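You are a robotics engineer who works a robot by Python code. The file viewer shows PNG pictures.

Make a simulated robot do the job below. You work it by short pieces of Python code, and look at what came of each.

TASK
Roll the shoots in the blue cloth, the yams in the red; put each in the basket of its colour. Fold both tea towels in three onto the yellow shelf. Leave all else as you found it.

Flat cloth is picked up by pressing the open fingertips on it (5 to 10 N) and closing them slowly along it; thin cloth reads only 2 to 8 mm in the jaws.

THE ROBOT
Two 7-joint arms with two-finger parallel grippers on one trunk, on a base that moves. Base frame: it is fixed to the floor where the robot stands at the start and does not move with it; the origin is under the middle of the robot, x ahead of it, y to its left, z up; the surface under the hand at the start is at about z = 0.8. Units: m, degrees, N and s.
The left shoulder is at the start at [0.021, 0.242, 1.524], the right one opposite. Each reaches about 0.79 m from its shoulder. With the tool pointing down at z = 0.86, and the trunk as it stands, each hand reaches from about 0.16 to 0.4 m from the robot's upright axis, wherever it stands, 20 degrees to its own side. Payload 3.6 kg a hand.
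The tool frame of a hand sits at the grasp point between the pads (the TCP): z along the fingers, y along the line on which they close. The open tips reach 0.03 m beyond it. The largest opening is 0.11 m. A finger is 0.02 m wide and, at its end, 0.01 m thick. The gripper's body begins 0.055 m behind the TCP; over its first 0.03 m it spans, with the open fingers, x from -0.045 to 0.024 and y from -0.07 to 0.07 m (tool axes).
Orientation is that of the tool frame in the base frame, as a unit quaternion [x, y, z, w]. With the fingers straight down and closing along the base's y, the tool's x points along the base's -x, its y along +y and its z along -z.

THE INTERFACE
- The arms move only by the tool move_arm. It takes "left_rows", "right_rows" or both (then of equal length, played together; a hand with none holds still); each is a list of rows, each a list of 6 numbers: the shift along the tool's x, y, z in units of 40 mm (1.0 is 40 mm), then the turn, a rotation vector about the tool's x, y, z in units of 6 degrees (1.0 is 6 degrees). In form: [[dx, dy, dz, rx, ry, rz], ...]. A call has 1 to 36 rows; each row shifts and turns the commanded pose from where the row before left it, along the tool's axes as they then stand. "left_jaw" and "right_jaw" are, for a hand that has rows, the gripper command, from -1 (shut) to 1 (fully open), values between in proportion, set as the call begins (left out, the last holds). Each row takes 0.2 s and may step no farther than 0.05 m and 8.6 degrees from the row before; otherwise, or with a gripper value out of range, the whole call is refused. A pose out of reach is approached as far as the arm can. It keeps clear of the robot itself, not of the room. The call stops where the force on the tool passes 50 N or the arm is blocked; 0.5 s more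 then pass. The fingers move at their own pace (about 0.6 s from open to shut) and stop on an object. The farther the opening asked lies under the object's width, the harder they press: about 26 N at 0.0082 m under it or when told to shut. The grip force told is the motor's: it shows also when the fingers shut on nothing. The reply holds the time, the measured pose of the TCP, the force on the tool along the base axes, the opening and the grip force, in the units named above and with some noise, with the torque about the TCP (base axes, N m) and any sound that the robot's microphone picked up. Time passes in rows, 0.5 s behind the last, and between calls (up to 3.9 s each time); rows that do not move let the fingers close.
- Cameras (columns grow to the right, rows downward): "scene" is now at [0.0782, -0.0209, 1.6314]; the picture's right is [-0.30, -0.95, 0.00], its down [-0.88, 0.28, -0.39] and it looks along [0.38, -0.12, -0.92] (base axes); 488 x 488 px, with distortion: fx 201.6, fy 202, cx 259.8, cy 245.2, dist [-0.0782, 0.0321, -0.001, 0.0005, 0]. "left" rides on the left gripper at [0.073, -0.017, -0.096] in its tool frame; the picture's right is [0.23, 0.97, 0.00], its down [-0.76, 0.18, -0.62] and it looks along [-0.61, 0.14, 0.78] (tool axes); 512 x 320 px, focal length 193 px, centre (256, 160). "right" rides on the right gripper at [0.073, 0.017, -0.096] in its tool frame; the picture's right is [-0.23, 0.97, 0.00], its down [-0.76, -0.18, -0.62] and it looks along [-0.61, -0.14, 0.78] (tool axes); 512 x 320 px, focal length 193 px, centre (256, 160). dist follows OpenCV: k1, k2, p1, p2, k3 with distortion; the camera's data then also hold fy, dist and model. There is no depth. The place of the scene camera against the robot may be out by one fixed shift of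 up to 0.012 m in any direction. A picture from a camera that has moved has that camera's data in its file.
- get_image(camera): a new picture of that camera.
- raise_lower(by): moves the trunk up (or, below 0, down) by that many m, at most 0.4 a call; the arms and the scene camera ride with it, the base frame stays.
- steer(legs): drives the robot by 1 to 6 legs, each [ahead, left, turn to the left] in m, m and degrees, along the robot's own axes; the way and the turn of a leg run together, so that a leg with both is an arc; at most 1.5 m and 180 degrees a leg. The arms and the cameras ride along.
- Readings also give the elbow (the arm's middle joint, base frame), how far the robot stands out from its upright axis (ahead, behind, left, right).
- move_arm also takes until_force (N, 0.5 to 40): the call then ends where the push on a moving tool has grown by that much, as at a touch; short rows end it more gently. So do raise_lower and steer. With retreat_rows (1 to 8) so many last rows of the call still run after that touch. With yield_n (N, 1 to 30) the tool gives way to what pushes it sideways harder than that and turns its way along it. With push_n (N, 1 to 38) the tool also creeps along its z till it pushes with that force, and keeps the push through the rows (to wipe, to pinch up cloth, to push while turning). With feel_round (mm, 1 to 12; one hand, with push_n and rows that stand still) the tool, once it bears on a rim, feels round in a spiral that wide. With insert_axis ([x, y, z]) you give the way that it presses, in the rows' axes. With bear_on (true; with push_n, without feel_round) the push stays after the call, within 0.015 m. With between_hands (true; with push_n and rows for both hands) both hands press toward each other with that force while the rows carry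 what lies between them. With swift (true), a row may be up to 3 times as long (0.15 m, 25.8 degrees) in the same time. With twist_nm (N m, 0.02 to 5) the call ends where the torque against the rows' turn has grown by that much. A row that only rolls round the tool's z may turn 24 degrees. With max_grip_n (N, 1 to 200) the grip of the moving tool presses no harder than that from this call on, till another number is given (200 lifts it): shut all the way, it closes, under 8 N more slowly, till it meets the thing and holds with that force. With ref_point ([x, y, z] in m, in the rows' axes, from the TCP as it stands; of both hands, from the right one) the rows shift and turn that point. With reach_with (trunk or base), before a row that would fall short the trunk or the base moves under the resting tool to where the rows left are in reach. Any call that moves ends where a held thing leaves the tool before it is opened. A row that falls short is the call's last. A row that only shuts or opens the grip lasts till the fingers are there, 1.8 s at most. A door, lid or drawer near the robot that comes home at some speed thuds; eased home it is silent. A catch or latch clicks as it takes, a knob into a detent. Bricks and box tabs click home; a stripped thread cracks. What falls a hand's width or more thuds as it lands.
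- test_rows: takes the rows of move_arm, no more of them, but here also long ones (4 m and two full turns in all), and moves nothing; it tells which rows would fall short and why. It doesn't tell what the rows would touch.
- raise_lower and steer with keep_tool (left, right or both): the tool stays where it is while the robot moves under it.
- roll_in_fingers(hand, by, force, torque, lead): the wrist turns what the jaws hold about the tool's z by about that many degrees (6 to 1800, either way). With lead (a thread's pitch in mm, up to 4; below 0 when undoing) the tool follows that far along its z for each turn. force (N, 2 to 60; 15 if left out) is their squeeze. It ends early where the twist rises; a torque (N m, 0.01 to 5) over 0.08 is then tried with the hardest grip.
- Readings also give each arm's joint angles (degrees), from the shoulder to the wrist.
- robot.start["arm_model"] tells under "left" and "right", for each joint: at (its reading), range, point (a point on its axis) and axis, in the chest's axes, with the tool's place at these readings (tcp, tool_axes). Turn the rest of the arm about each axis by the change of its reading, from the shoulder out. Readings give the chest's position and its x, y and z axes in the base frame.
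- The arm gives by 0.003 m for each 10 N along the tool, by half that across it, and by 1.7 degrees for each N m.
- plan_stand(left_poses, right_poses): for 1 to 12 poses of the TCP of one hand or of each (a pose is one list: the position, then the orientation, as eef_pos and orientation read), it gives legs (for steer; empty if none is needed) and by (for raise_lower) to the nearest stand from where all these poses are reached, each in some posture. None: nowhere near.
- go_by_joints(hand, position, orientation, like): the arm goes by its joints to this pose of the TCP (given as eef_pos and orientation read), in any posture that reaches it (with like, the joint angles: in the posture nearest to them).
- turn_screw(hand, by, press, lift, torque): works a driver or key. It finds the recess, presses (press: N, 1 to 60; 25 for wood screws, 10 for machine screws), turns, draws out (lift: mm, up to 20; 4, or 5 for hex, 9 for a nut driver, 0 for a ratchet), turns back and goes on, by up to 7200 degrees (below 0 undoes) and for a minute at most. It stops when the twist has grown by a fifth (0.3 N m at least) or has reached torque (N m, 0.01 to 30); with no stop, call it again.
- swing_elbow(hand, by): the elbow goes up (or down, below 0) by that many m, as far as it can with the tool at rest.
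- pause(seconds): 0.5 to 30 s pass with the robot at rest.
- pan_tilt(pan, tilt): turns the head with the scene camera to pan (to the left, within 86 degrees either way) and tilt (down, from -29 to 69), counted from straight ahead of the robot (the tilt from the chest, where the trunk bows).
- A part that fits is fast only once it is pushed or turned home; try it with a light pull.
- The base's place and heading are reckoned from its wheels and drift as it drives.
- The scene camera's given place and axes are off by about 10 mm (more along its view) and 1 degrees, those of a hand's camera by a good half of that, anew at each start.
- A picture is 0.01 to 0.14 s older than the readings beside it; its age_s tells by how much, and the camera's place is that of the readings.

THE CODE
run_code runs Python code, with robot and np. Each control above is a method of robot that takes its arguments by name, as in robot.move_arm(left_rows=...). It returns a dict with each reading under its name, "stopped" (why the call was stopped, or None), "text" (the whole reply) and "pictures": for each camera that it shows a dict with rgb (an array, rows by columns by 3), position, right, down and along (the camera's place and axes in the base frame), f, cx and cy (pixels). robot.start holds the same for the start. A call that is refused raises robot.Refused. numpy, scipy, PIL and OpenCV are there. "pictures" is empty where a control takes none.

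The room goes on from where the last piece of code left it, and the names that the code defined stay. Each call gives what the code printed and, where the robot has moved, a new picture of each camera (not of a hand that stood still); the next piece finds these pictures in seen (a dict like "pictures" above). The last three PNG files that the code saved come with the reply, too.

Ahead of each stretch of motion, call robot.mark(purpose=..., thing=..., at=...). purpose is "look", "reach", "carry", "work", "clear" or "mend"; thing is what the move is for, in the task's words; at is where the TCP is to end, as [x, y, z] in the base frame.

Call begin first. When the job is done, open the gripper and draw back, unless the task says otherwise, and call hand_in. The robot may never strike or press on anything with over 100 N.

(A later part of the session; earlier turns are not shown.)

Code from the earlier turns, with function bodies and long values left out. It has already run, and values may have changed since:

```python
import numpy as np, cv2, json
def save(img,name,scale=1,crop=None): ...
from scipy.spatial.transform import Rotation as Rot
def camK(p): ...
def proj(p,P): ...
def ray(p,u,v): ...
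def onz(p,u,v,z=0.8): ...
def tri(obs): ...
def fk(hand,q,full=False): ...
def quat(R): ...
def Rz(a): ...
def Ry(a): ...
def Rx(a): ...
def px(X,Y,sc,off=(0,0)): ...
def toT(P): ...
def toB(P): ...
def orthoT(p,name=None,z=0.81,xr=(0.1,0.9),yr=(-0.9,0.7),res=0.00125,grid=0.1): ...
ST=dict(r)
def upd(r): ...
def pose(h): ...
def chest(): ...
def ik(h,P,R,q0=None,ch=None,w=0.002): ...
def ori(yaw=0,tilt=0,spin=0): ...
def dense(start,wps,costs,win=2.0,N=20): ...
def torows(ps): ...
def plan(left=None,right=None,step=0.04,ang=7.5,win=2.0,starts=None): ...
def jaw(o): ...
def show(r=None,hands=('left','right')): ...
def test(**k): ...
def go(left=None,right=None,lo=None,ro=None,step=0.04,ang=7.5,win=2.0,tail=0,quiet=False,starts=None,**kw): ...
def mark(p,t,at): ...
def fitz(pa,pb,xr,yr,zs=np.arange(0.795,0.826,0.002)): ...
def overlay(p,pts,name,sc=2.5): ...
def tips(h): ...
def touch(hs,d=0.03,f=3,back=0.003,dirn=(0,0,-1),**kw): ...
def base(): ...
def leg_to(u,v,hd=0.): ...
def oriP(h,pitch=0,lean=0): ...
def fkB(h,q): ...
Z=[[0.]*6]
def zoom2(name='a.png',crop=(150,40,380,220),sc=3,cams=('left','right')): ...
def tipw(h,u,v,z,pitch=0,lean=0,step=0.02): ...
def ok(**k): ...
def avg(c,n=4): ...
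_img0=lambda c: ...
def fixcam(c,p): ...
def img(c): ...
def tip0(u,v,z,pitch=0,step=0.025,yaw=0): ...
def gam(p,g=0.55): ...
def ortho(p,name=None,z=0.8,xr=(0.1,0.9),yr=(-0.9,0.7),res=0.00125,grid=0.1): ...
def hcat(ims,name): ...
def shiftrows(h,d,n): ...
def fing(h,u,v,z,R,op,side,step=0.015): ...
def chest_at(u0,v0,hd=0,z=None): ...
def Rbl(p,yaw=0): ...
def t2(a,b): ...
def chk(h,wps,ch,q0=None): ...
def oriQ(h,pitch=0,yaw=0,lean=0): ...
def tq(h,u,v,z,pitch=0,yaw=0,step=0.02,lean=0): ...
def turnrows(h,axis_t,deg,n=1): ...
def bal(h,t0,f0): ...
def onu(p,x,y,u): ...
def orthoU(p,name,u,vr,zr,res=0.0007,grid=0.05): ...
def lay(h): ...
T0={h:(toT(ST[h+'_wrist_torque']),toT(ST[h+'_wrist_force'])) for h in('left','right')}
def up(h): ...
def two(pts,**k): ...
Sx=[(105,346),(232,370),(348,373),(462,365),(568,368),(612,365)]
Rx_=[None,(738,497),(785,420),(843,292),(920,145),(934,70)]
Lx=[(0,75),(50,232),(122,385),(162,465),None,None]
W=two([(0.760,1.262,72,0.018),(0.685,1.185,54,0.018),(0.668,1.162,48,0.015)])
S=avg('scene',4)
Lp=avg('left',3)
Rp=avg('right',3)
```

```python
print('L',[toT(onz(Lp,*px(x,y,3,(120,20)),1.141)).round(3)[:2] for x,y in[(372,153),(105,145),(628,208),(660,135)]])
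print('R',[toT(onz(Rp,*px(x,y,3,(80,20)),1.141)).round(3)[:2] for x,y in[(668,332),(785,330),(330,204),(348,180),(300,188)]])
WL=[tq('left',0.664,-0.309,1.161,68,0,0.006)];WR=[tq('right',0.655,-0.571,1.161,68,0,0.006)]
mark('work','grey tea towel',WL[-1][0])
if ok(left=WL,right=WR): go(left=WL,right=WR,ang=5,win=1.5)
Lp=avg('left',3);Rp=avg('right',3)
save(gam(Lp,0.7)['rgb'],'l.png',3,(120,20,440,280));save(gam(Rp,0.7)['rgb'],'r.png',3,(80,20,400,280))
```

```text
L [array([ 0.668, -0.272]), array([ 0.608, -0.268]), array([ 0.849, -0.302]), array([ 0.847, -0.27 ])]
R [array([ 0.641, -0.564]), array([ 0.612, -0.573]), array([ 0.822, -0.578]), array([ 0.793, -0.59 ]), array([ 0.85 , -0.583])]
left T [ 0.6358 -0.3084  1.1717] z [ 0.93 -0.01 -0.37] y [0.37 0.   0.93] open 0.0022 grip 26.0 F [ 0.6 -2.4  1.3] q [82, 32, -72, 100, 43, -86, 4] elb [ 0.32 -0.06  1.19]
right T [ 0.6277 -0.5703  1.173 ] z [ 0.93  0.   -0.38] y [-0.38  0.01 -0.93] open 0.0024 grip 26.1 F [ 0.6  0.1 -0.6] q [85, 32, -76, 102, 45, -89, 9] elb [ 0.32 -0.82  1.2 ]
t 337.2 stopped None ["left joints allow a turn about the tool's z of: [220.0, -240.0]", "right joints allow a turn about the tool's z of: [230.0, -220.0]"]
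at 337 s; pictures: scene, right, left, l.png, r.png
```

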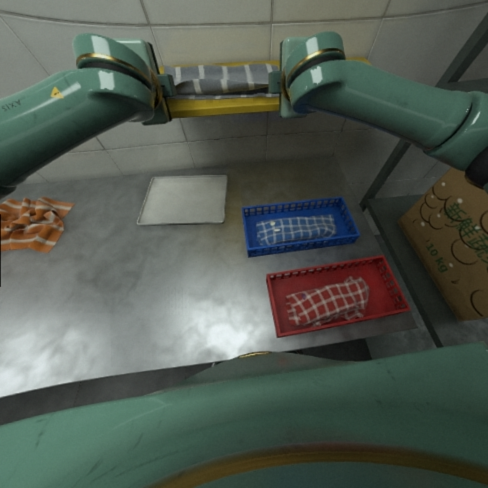

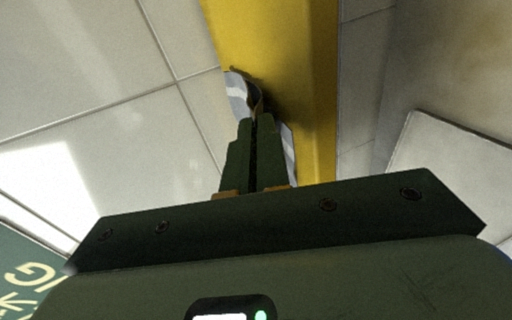

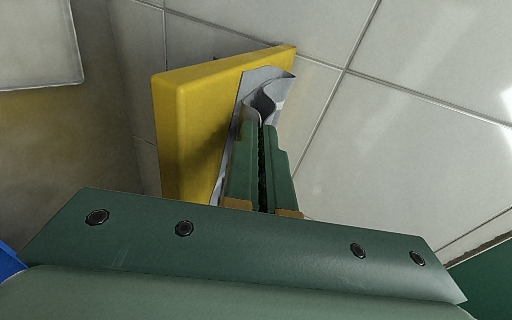

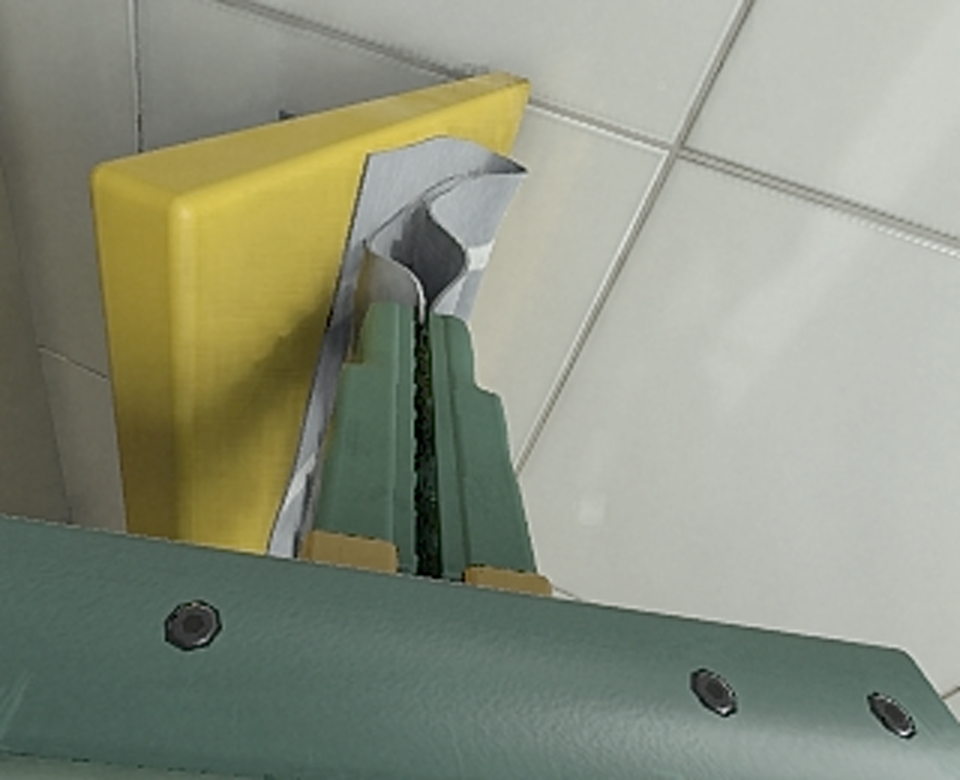

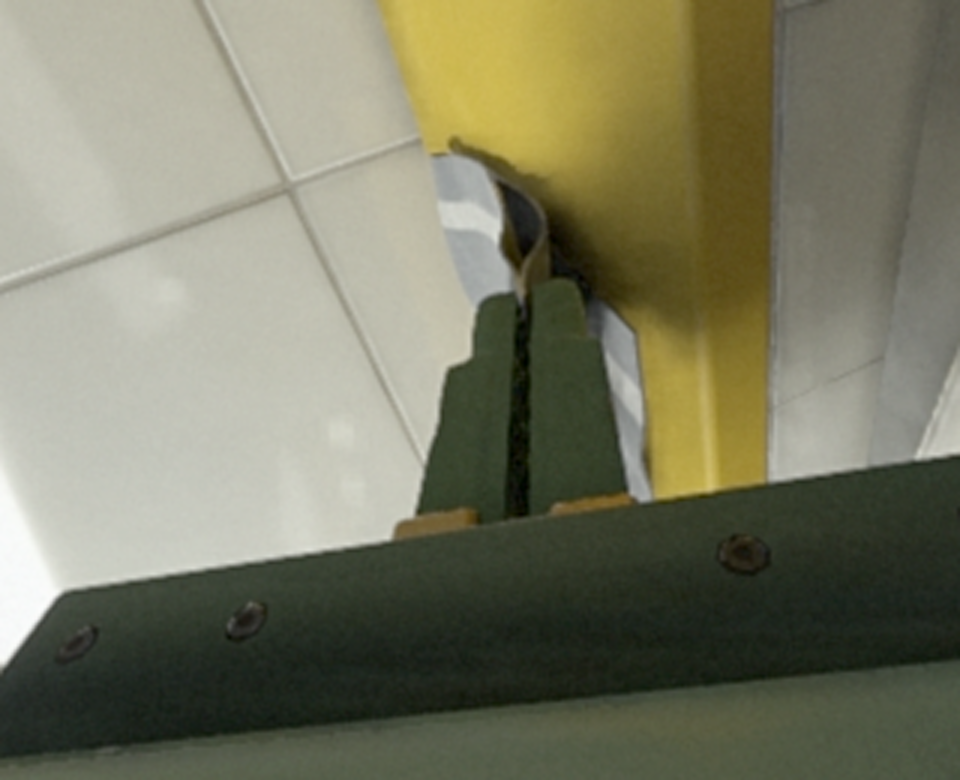

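```python
WL=[tq('left',0.663,-0.309,1.1625,68,0,0.001),tq('left',0.615,-0.309,1.165,68,0,0.018),tq('left',0.55,-0.305,1.19,50,0,0.03)]
WR=[tq('right',0.654,-0.571,1.1625,68,0,0.001),tq('right',0.606,-0.571,1.165,68,0,0.018),tq('right',0.55,-0.575,1.19,50,0,0.03)]
mark('clear','grey tea towel',WL[-1][0])
if ok(left=WL,right=WR): go(left=WL,right=WR,lo=0.016,ro=0.016,win=1.5)
S=avg('scene',6);save(gam(S,0.7)['rgb'],'s.png',5,(130,40,330,130))
Lp=avg('left',4);Rp=avg('right',4)
save(gam(Lp,0.7)['rgb'],'l.png',5,(190,20,390,200));save(gam(Rp,0.7)['rgb'],'r.png',5,(130,20,330,200))
```

```text
left T [ 0.5272 -0.3055  1.2099] z [ 0.76  0.01 -0.64] y [ 0.64 -0.    0.76] open 0.0162 grip 0.1 F [ 0.4 -1.9  1.2] q [90, 35, -66, 116, 86, -119, 20] elb [ 0.31 -0.05  1.23]
right T [ 0.5273 -0.5749  1.2082] z [ 0.77 -0.   -0.64] y [-0.64 -0.   -0.77] open 0.0164 grip 0.0 F [ 0.4 -0.1 -0.4] q [92, 35, -69, 117, 86, -119, 21] elb [ 0.32 -0.84  1.24]
t 340.2 stopped None ["left joints allow a turn about the tool's z of: [190.0, -150.0]", "right joints allow a turn about the tool's z of: [150.0, -190.0]"]
at 340 s; pictures: scene, right, left, s.png, l.png, r.png
```

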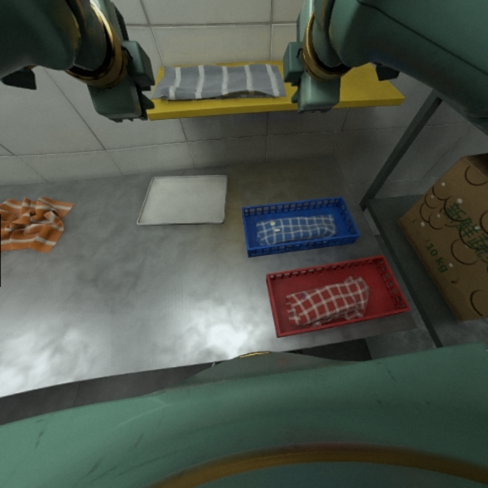

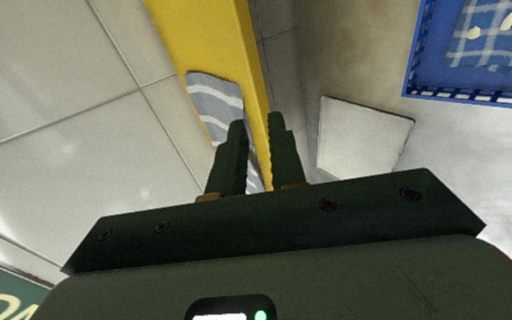

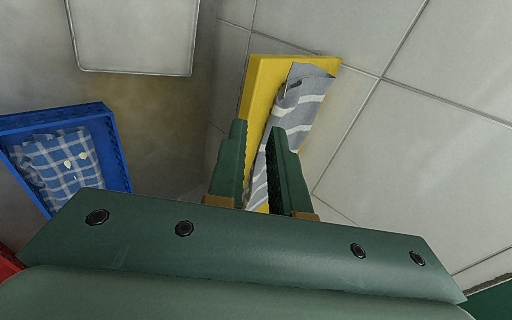

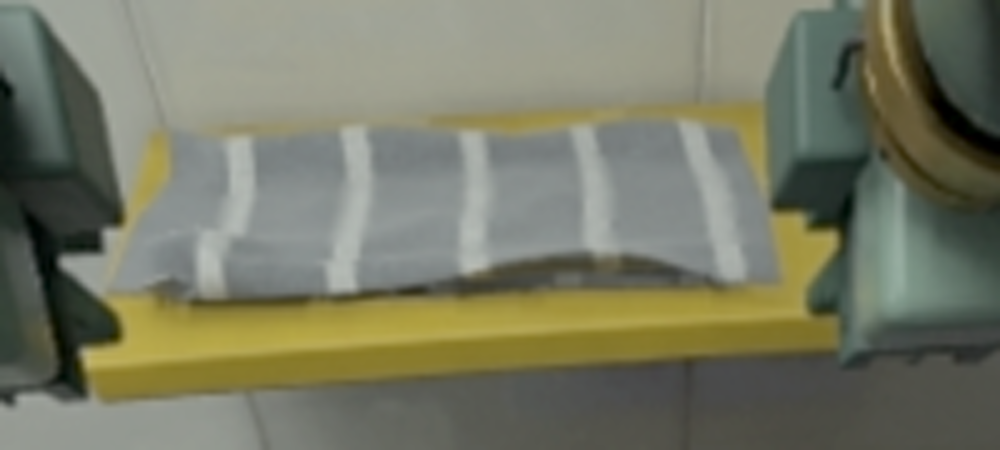

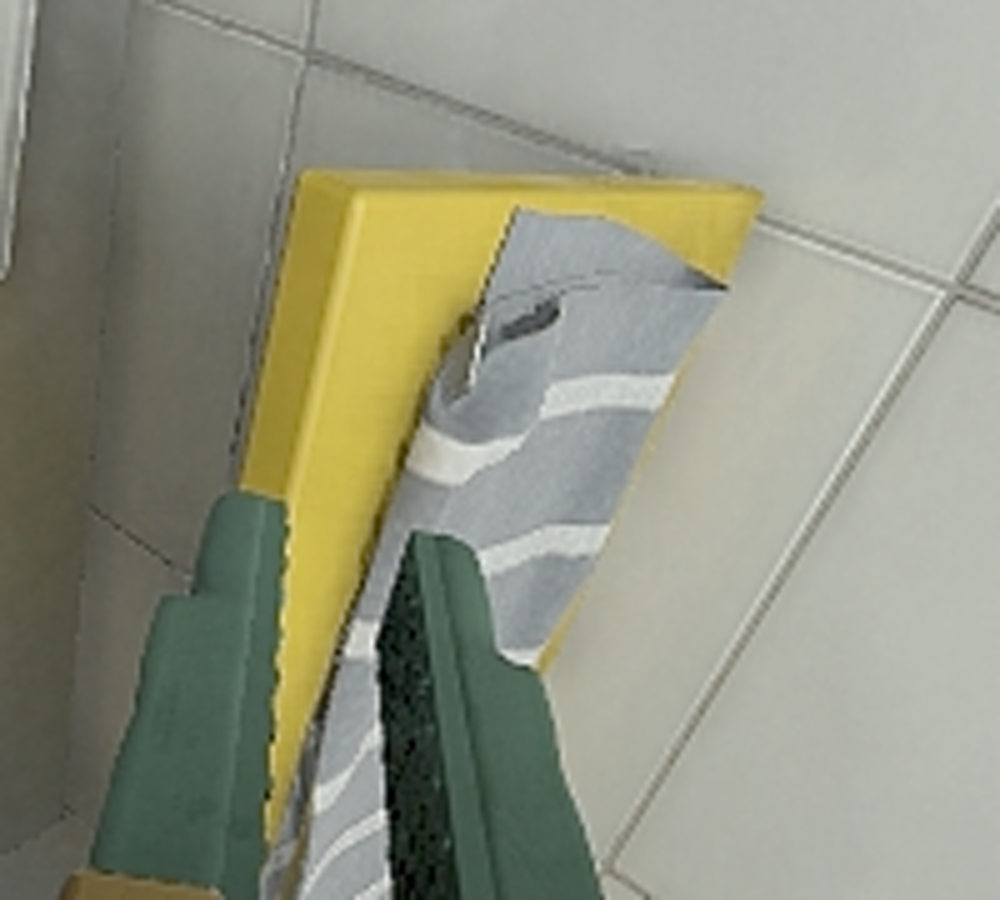

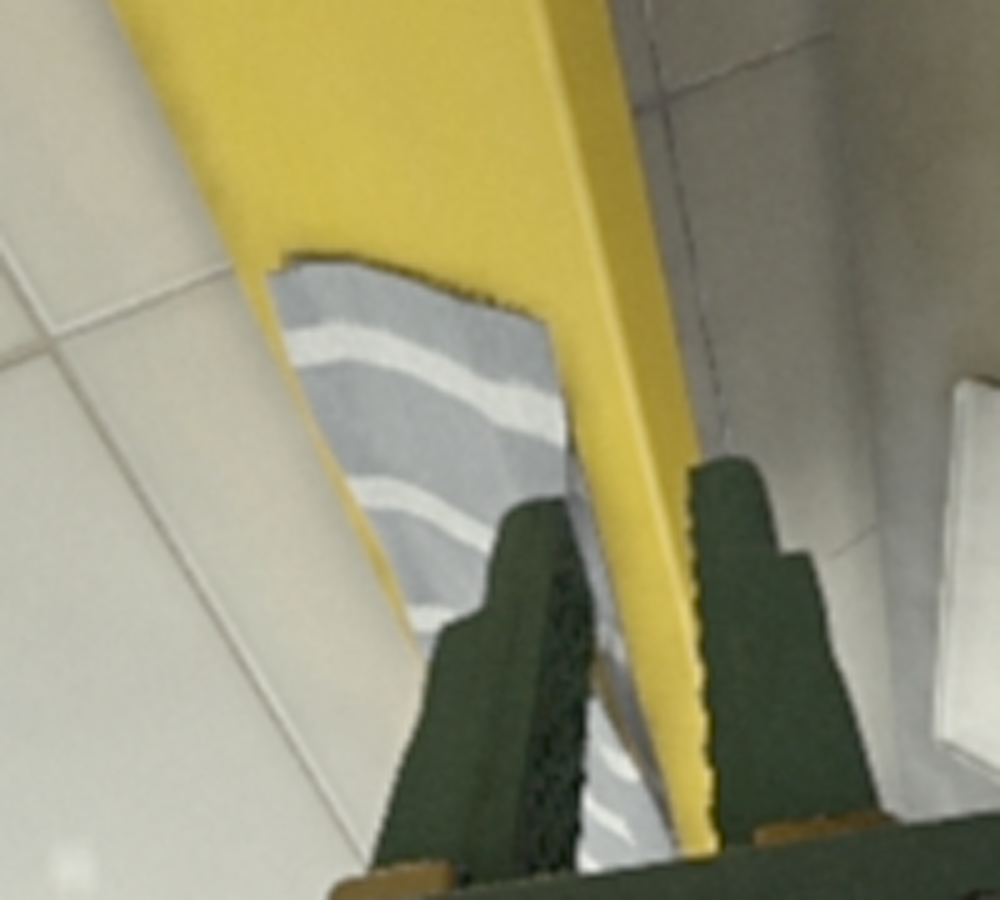

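```python
mark('reach','orange tea towel',(0.50,0.29,1.21))
r=upd(robot.steer(legs=[leg_to(-0.04,0.15,0)]));show(r);print(base())
S=avg('scene',10);Lp=avg('left',6);Rp=avg('right',6)
orthoT(S,'o.png',0.805,(0.45,0.83),(0.1,0.48),0.0004,0.05)
save(gam(Lp,0.8)['rgb'],'l.png',4,(0,0,300,200));save(gam(Rp,0.8)['rgb'],'r.png',4,(230,0,512,220))
```

```text
left T [0.5029 0.2899 1.2094] z [ 0.76 -0.   -0.64] y [ 0.64 -0.01  0.76] open 0.0162 grip 0.1 F [ 0.3 -1.7  1.1] q [90, 35, -66, 116, 86, -119, 20] elb [0.29 0.55 1.23]
right T [0.4996 0.021  1.2082] z [ 0.77 -0.01 -0.64] y [-0.64  0.01 -0.77] open 0.0164 grip 0.0 F [ 0.2 -0.3 -0.3] q [92, 35, -69, 117, 86, -119, 21] elb [ 0.29 -0.24  1.24]
t 344.5 stopped None []
(array([-0.038 ,  0.1582]), -0.4)
at 344 s; pictures: scene, right, left, o.png, l.png, r.png
```

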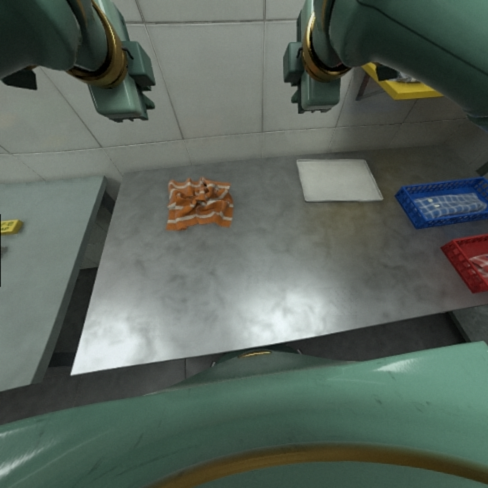

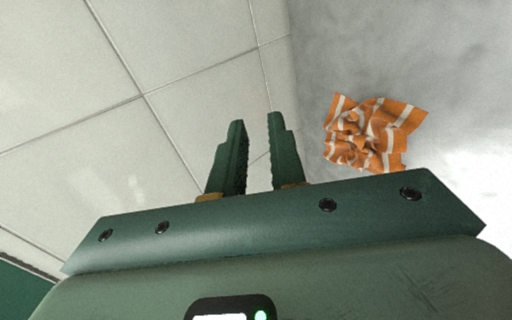

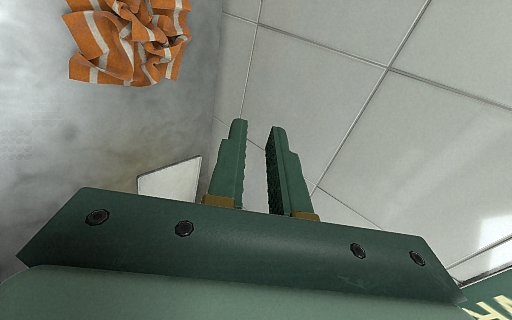

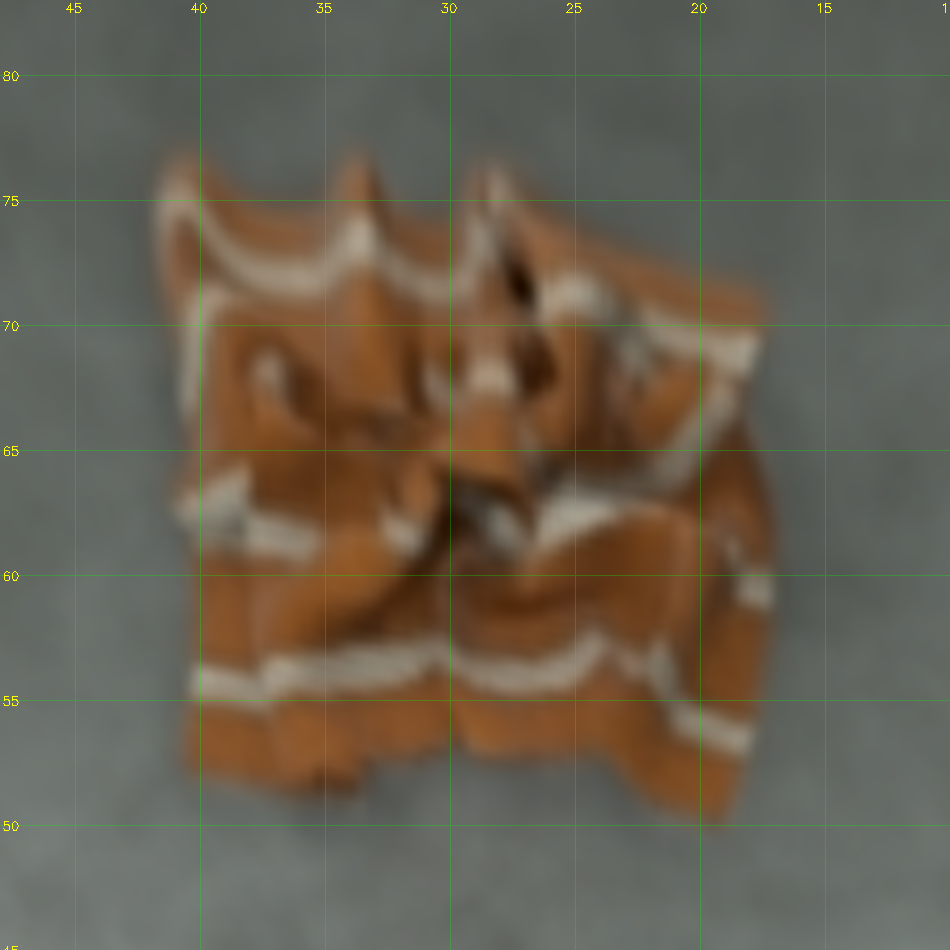

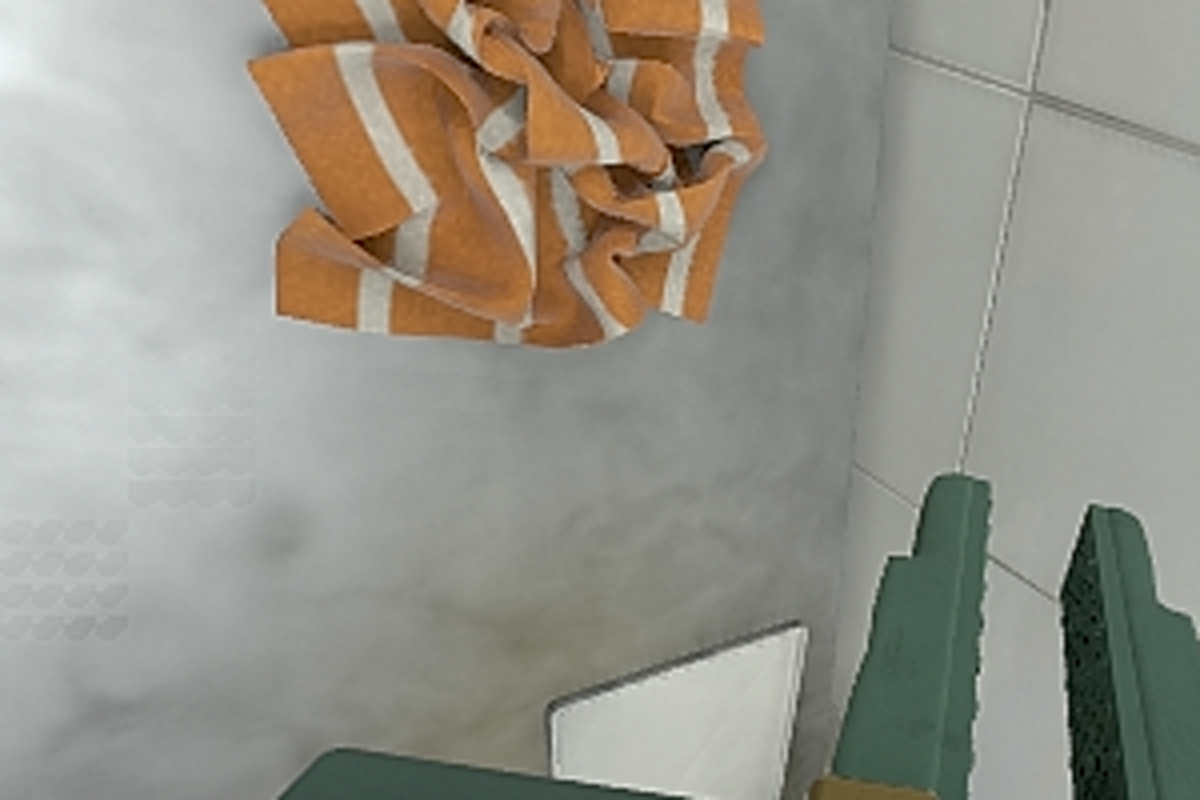

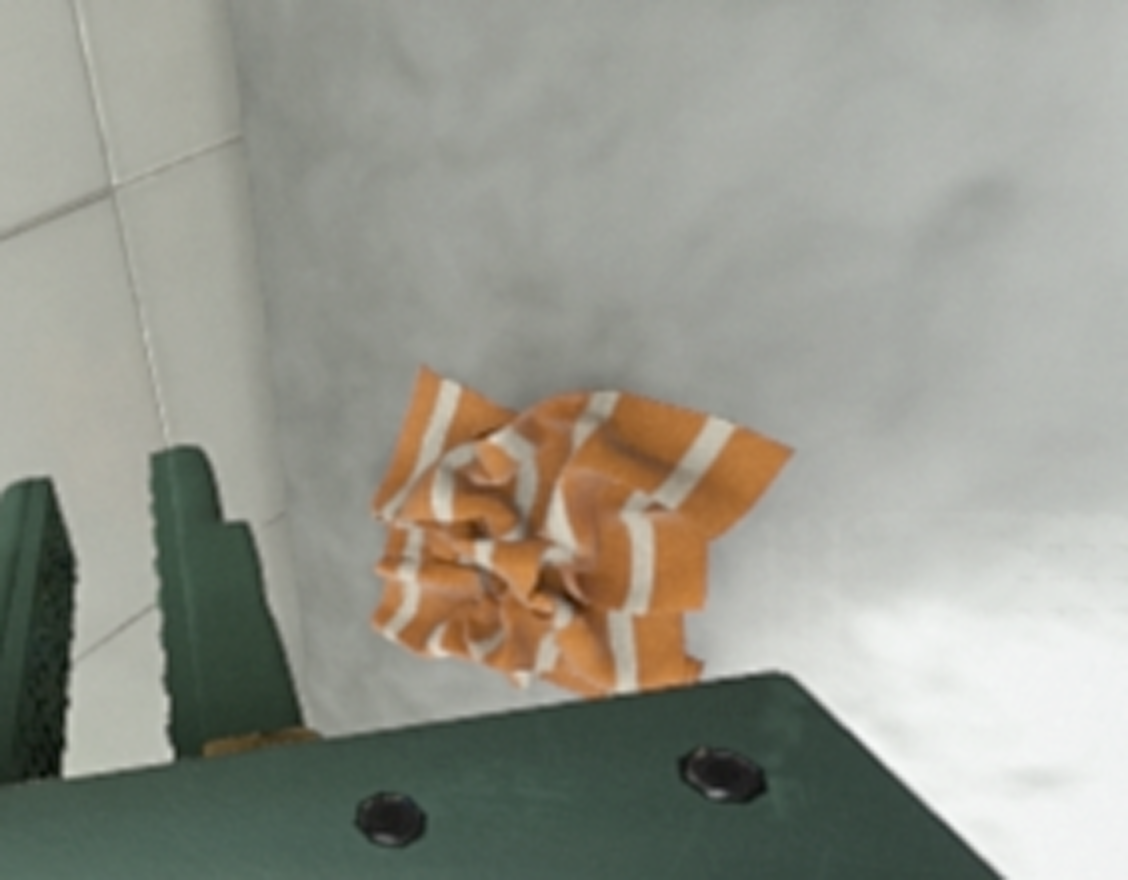

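```python
def t3(a,b):
    X,e=tri([(Lp,*px(*a,4,(0,0))),(Rp,*px(*b,4,(230,0)))]);return toT(X).round(3),e,toT(onz(Lp,*px(*a,4,(0,0)),0.803)).round(3),toT(onz(Rp,*px(*b,4,(230,0)),0.803)).round(3)
for n,a,b in[('corner',(277,316),(794,451)),('stripe1',(373,334),(723,422)),('stripe2',(508,343),(603,394)),('stripe4',(671,313),(451,382)),('far corner',(708,321),(423,366)),('ridge end',(315,210),(708,540)),('pleat',(250,63),(704,608))]:
    print(n,t3(a,b))
chk('left',[tip0(0.525,0.215,0.87,15),tip0(0.525,0.215,0.802,15),tip0(0.525,0.215,0.802,20),tip0(0.525,0.215,0.802,20,yaw=-15)],None)
print(toT(ik('left',*pose('left'))[3][1]))
```

```text
corner (array([0.5  , 0.191, 0.8  ]), [0.0025, 0.0025], array([0.497, 0.192, 0.803]), array([0.502, 0.189, 0.803]))
stripe1 (array([0.532, 0.18 , 0.801]), [0.0023, 0.0023], array([0.529, 0.181, 0.803]), array([0.533, 0.179, 0.803]))
stripe2 (array([0.589, 0.171, 0.804]), [0.0029, 0.0029], array([0.586, 0.171, 0.803]), array([0.592, 0.172, 0.803]))
stripe4 (array([0.684, 0.178, 0.799]), [0.0023, 0.0023], array([0.679, 0.18 , 0.803]), array([0.684, 0.176, 0.803]))
far corner (array([0.708, 0.17 , 0.797]), [0.0004, 0.0004], array([0.704, 0.173, 0.803]), array([0.705, 0.168, 0.803]))
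ridge end (array([0.52 , 0.239, 0.818]), [0.0022, 0.0022], array([0.521, 0.235, 0.803]), array([0.526, 0.249, 0.803]))
pleat (array([0.515, 0.287, 0.813]), [0.0017, 0.0017], array([0.516, 0.286, 0.803]), array([0.519, 0.295, 0.803]))
left [0.517 0.215 0.899] err 0.0 0.0 q [63, 13, -69, 75, 75, -102, 87] elb [0.28 0.44 1.08]
left [0.517 0.215 0.831] err 0.0 0.0 q [59, 10, -71, 65, 67, -89, 80] elb [0.27 0.42 1.06]
left [0.515 0.215 0.83 ] err 0.0 0.0 q [57, 12, -73, 70, 60, -87, 84] elb [0.27 0.43 1.06]
left [0.515 0.218 0.83 ] err 0.0 0.0 q [58, 15, -74, 72, 63, -80, 65] elb [0.27 0.45 1.06]
[0.01840387 0.39875353 1.24405067]
at 344 s; pictures: none, as the robot has not moved
```

```python
C=np.array([0.500,0.191]);e2=np.array([np.cos(np.radians(19)),-np.sin(np.radians(19))]);e1=np.array([-e2[1],e2[0]])
P=C+0.027*e1+0.018*e2
WL=[tip0(*P,0.86,12,0.04,-19)];WR=[tq('right',0.40,-0.06,0.92,0,35,0.04)]
if ok(left=WL,right=WR):
    mark('reach','orange tea towel',WL[-1][0]);go(left=WL,right=WR,lo=0.042,ro=0.046)
Lp=avg('left',6);save(gam(Lp,0.8)['rgb'],'l.png',5,(165,60,365,220))
orthoT(Lp,'ol.png',0.803,(0.46,0.62),(0.14,0.32),0.00025,0.02)
```

```text
left T [0.5197 0.2131 0.8893] z [ 0.2  -0.06 -0.98] y [0.33 0.94 0.  ] open 0.0421 grip 0.1 F [-0.3 -0.5  0.4] q [65, 13, -72, 71, 80, -96, 64] elb [0.29 0.44 1.09]
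right T [ 0.3994 -0.0611  0.9504] z [-0.  0. -1.] y [-0.82 -0.58  0.  ] open 0.0463 grip 0.1 F [ 0.5 -0.  -0.5] q [70, 47, -76, 108, 107, -110, -31] elb [ 0.23 -0.3   1.15]
t 347.5 stopped None ["left joints allow a turn about the tool's z of: [230.0, -110.0]", "right joints allow a turn about the tool's z of: [210.0, -150.0]"]
at 347 s; pictures: scene, right, left, l.png, ol.png
```

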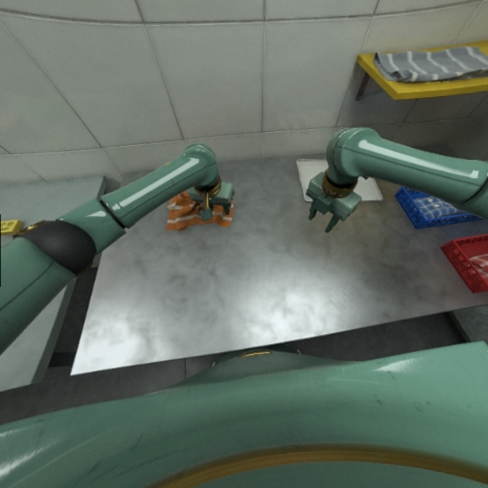

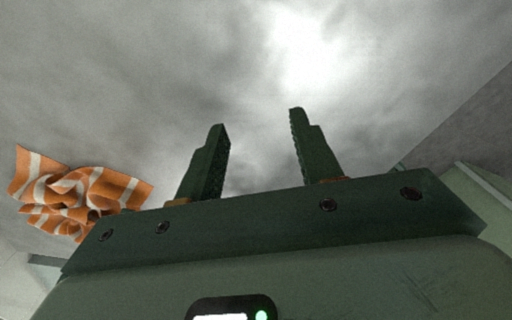

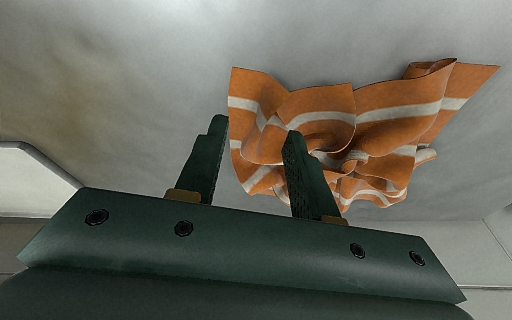

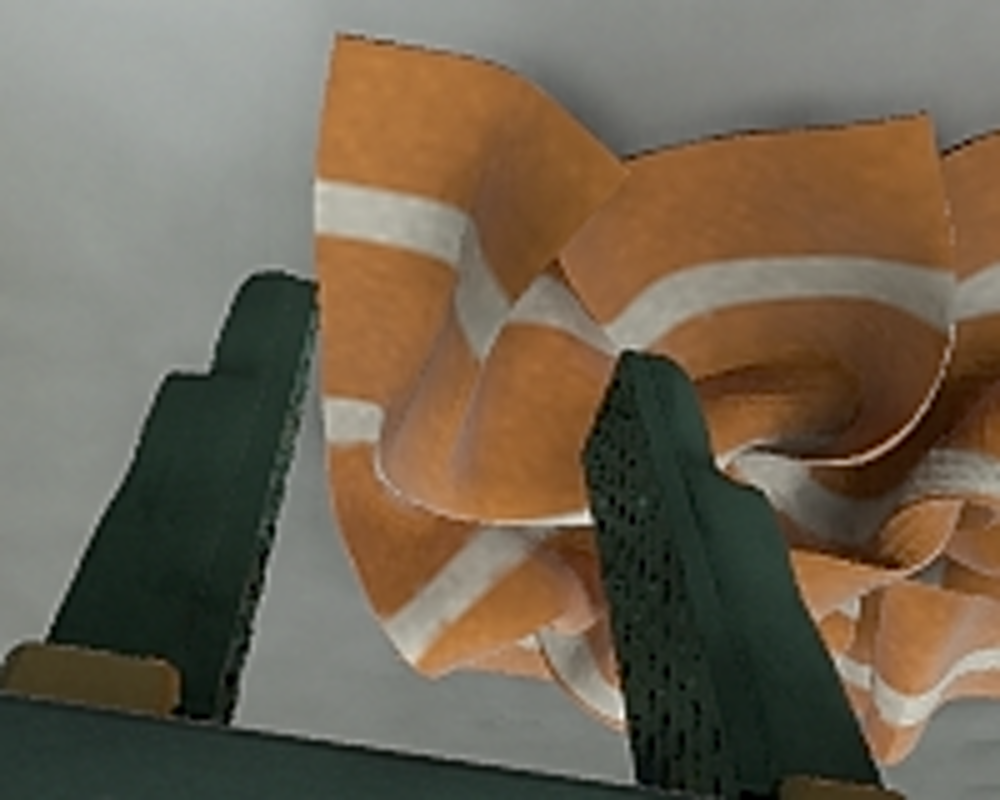

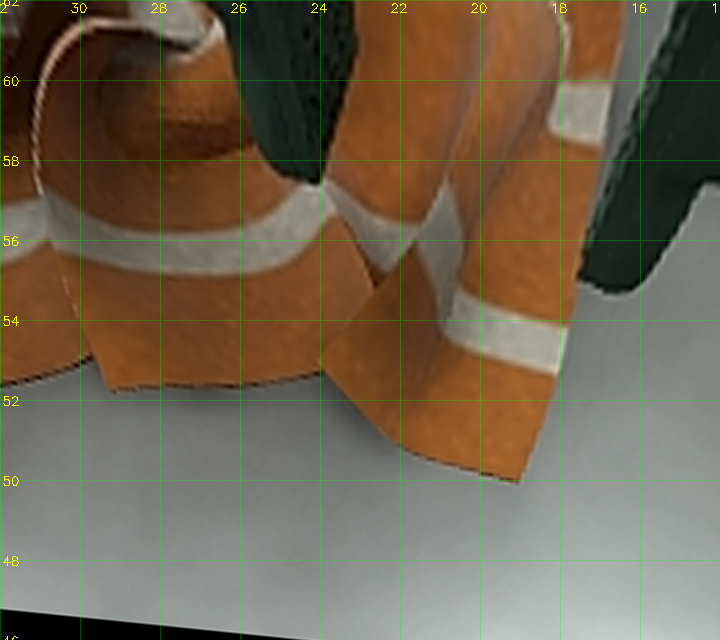

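```python
def rolled(w,axis_t,deg):
    "waypoint turned about its fingertips"
    P,R,st=w;tip=P+0.03*toT(R[:,2]);R2=Rot.from_rotvec(toB(axis_t)*np.radians(deg)).as_matrix()@R
    return (tip-0.03*toT(R2[:,2]),R2,st)
def press(hs):
    global T0
    T0={h:(toT(ST[h+'_wrist_torque']),toT(ST[h+'_wrist_force'])) for h in hs}
    r=upd(robot.move_arm(push_n=8,**{h+'_rows':Z*5 for h in hs}));show(r,hs)
    B={h:bal(h,*T0[h]) for h in hs};print(B);return B
def shut(hs,shift=None):
    a={}
    for h in hs:
        a[h+'_rows']=(shiftrows(h,shift[h],4) if shift else Z*4)+Z*3;a[h+'_jaw']=-1
    r=upd(robot.move_arm(push_n=8,max_grip_n=20,**a));show(r,hs)
C=np.array([0.500,0.190]);P=C+0.0265*e1+0.016*e2
WL=[rolled(tip0(*P,0.809,12,0.018,-19),np.r_[e2,0],1.0)]
mark('reach','orange tea towel',WL[-1][0]);go(left=WL,lo=0.040)
B=press(('left',))
if abs(B['left'][0])<0.017 and B['left'][1]>5: shut(('left',),{'left':np.r_[0.008*e1,0]})
Lp=avg('left',4);save(gam(Lp,0.8)['rgb'],'l.png',5,(165,60,365,220))
```

```text
left T [0.5181 0.2114 0.8381] z [ 0.2  -0.06 -0.98] y [0.33 0.95 0.01] open 0.0393 grip 0.2 F [-0.4 -0.8  1. ] q [61, 11, -73, 64, 74, -87, 58] elb [0.28 0.43 1.07]
t 349.0 stopped None ["left joints allow a turn about the tool's z of: [230.0, -120.0]"]
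left T [0.5198 0.2104 0.8328] z [ 0.2  -0.06 -0.98] y [0.33 0.94 0.01] open 0.0392 grip 0.0 F [-1.8  1.   9.6] q [61, 10, -73, 62, 73, -86, 57] elb [0.28 0.42 1.07]
t 350.1 stopped None ["left joints allow a turn about the tool's z of: [230.0, -120.0]"]
{'left': (-0.0179, 8.6)}
at 350 s; pictures: scene, left, l.png
```

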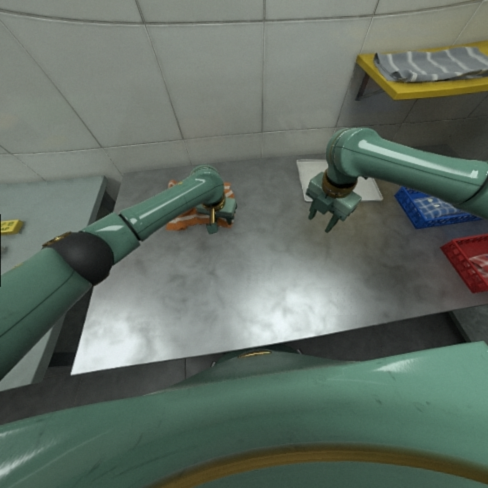

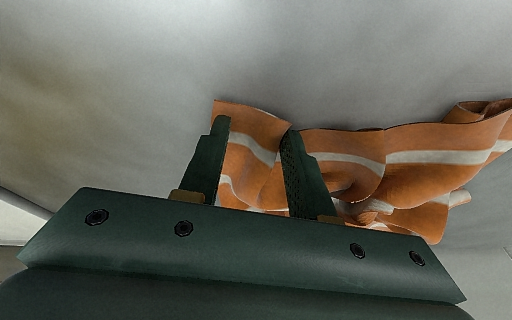

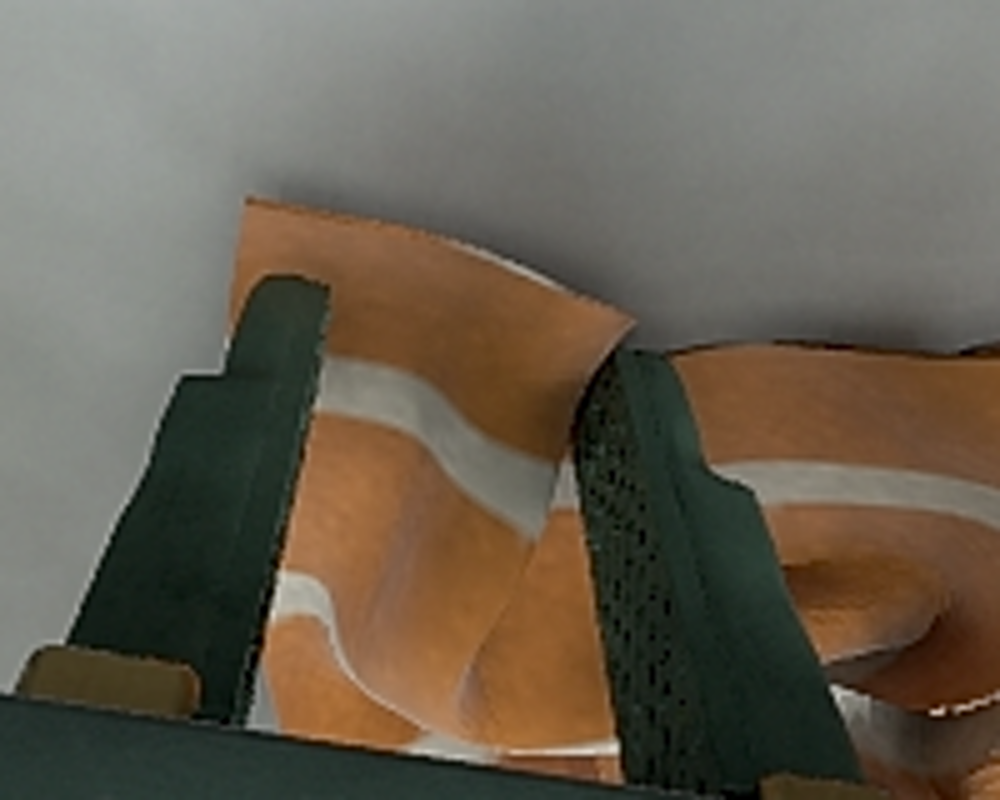

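```python
shut(('left',),{'left':np.r_[0.006*e1,0]})
Lp=avg('left',4);save(gam(Lp,0.8)['rgb'],'l.png',5,(165,60,365,220))
```

```text
left T [0.5217 0.2144 0.8325] z [ 0.21 -0.06 -0.98] y [0.32 0.95 0.01] open 0.0052 grip 20.2 F [-0.1 -2.2  7.8] q [61, 10, -72, 62, 73, -85, 57] elb [0.28 0.43 1.07]
t 351.7 stopped None ["left joints allow a turn about the tool's z of: [230.0, -120.0]"]
at 352 s; pictures: scene, left, l.png
```

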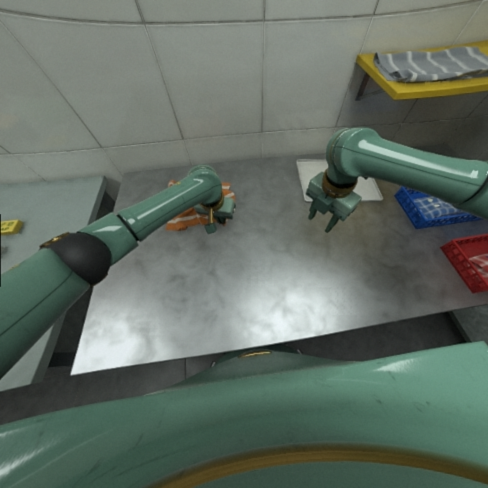

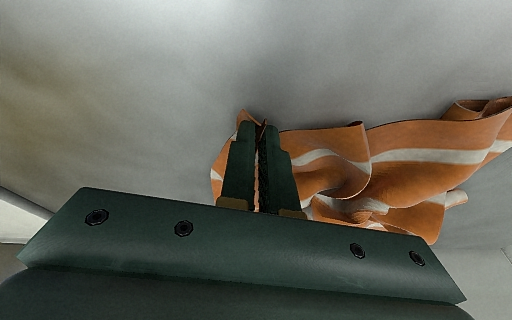

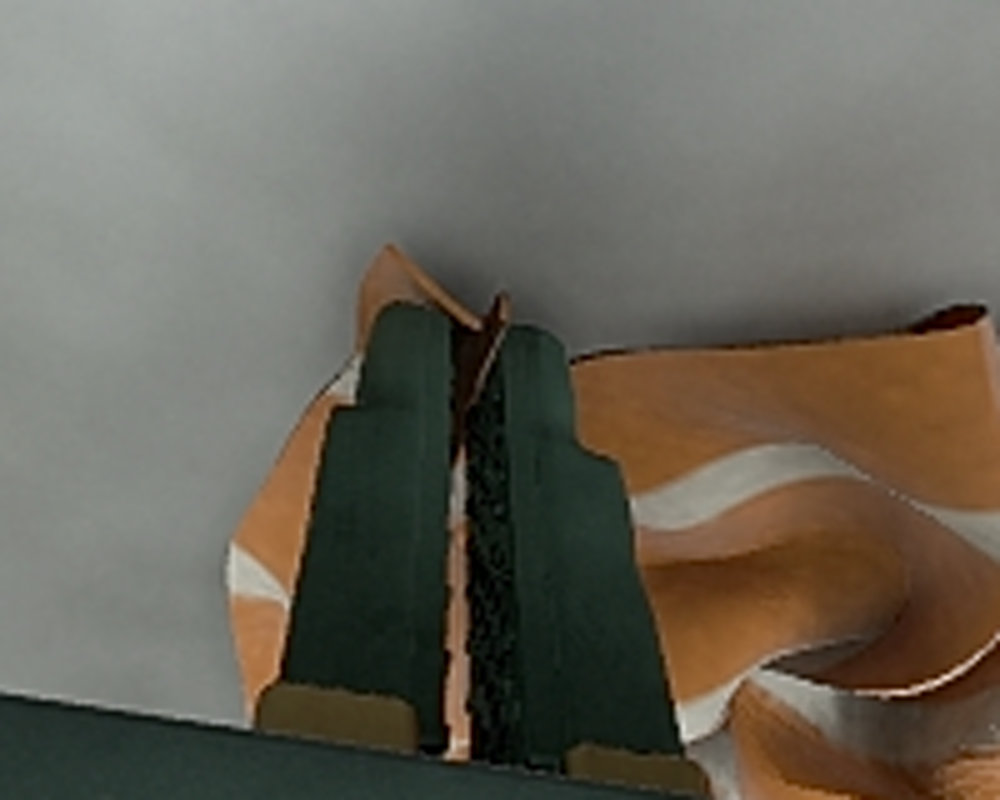

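```python
WL=[tip0(0.49,0.205,0.825,11,0.025,-22),tip0(0.35,0.225,0.83,5,0.035,-40),tip0(0.26,0.32,0.83,0,0.035,-60)]
if ok(left=WL):
    mark('carry','orange tea towel',WL[-1][0]);go(left=WL)
S=avg('scene',6);orthoT(S,'o.png',0.805,(0.15,0.7),(0.0,0.55),0.0006,0.05)
Rp=avg('right',6);save(gam(Rp,0.8)['rgb'],'r.png',3,(0,60,320,260))
```

```text
left T [0.2606 0.3216 0.8586] z [-0.01  0.01 -1.  ] y [ 0.86  0.5  -0.  ] open 0.005 grip 19.9 F [-0.4 -0.7 -0.1] q [52, 46, -84, 127, 84, -107, 55] elb [0.19 0.6  1.08]
t 354.6 stopped None ["left joints allow a turn about the tool's z of: [230.0, -110.0]"]
at 355 s; pictures: scene, left, o.png, r.png
```

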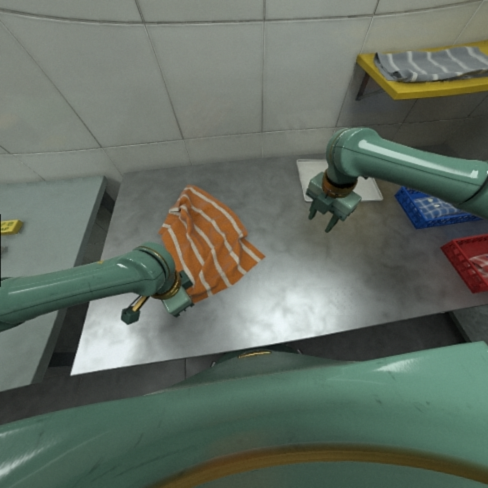

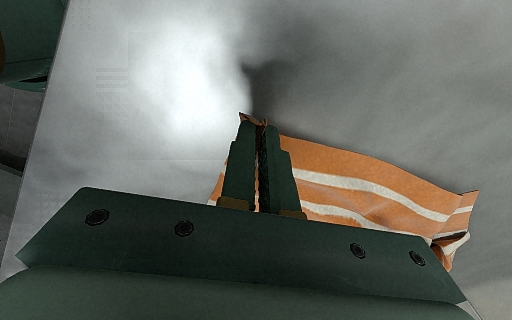

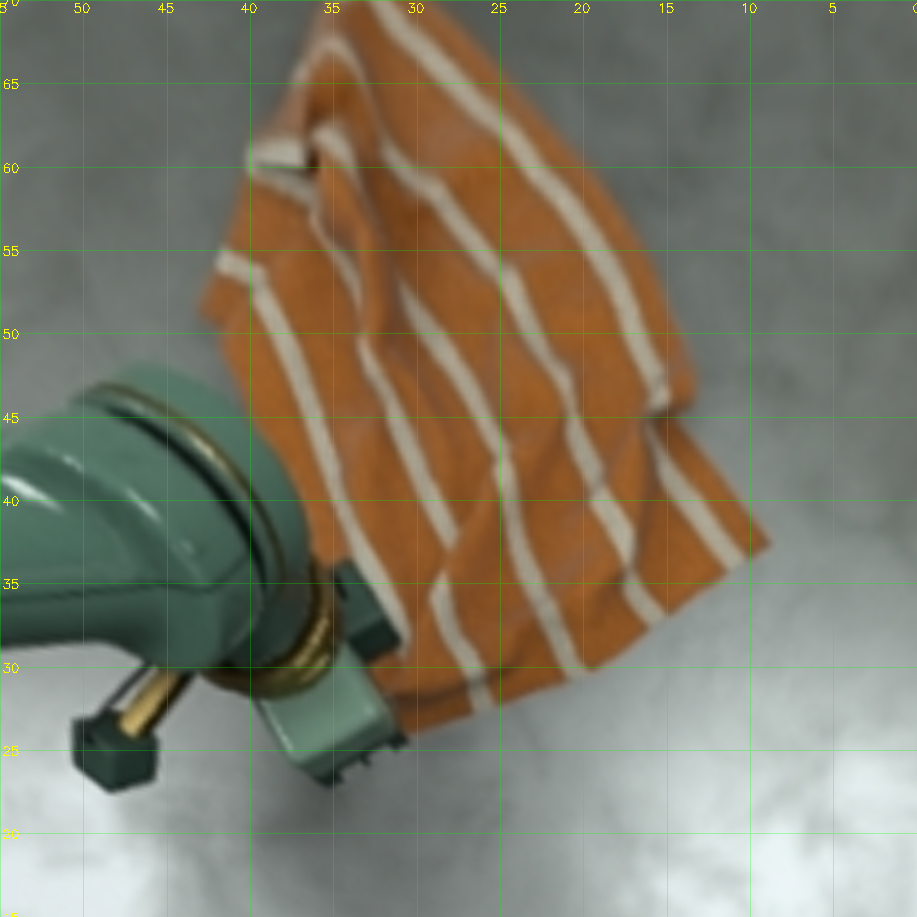

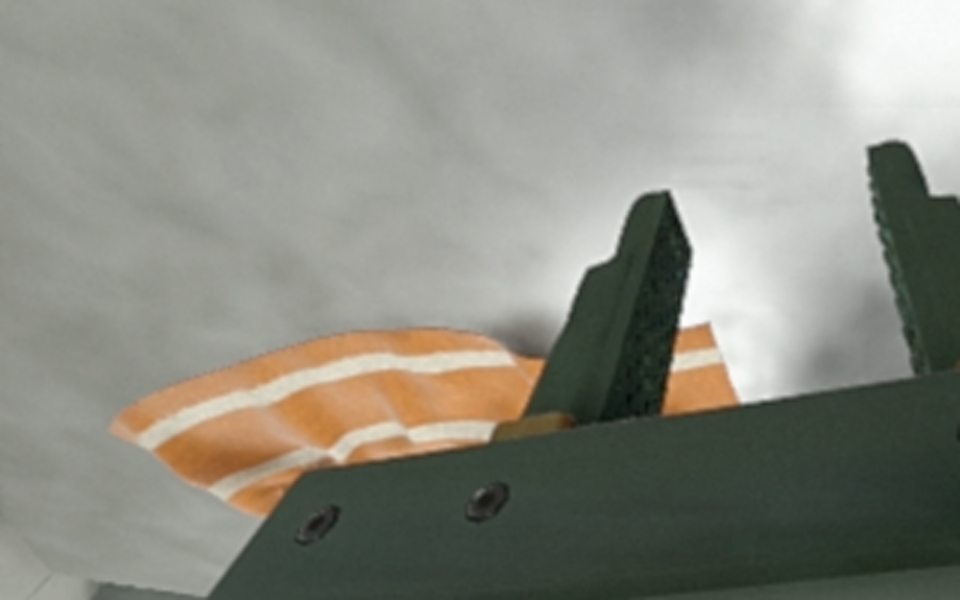

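```python
c1=toT(onz(Rp,*px(711,324,3,(0,60)),0.803));c2=toT(onz(Rp,*px(740,402,3,(0,60)),0.803));print(c1,c2)
C=c1[:2];yw=35;e1=np.array([np.cos(np.radians(yw)),np.sin(np.radians(yw))]);e2=np.array([-e1[1],e1[0]])
P=C+0.030*e1+0.018*e2
WR=[tq('right',*(P-0.02*e2),0.86,0,yw,0.04),tq('right',*P,0.825,0,yw,0.025)]
if ok(right=WR):
    mark('reach','orange tea towel',WR[-1][0]);go(right=WR,ro=0.046)
Rp=avg('right',4);save(gam(Rp,0.8)['rgb'],'r.png',4,(105,45,345,215))
orthoT(Rp,'or.png',0.803,(0.32,0.48),(0.05,0.21),0.00025,0.02)
```

```text
[0.37713414 0.08353812 0.803     ] [0.33947229 0.13899534 0.803     ]
right T [0.391  0.1157 0.8538] z [ 0.   -0.01 -1.  ] y [-0.82 -0.57  0.  ] open 0.0463 grip 0.0 F [ 0.5 -0.3 -0.6] q [62, 16, -83, 89, 91, -105, -21] elb [ 0.27 -0.15  1.08]
t 356.7 stopped None ["right joints allow a turn about the tool's z of: [190.0, -150.0]"]
at 357 s; pictures: scene, right, r.png, or.png
```

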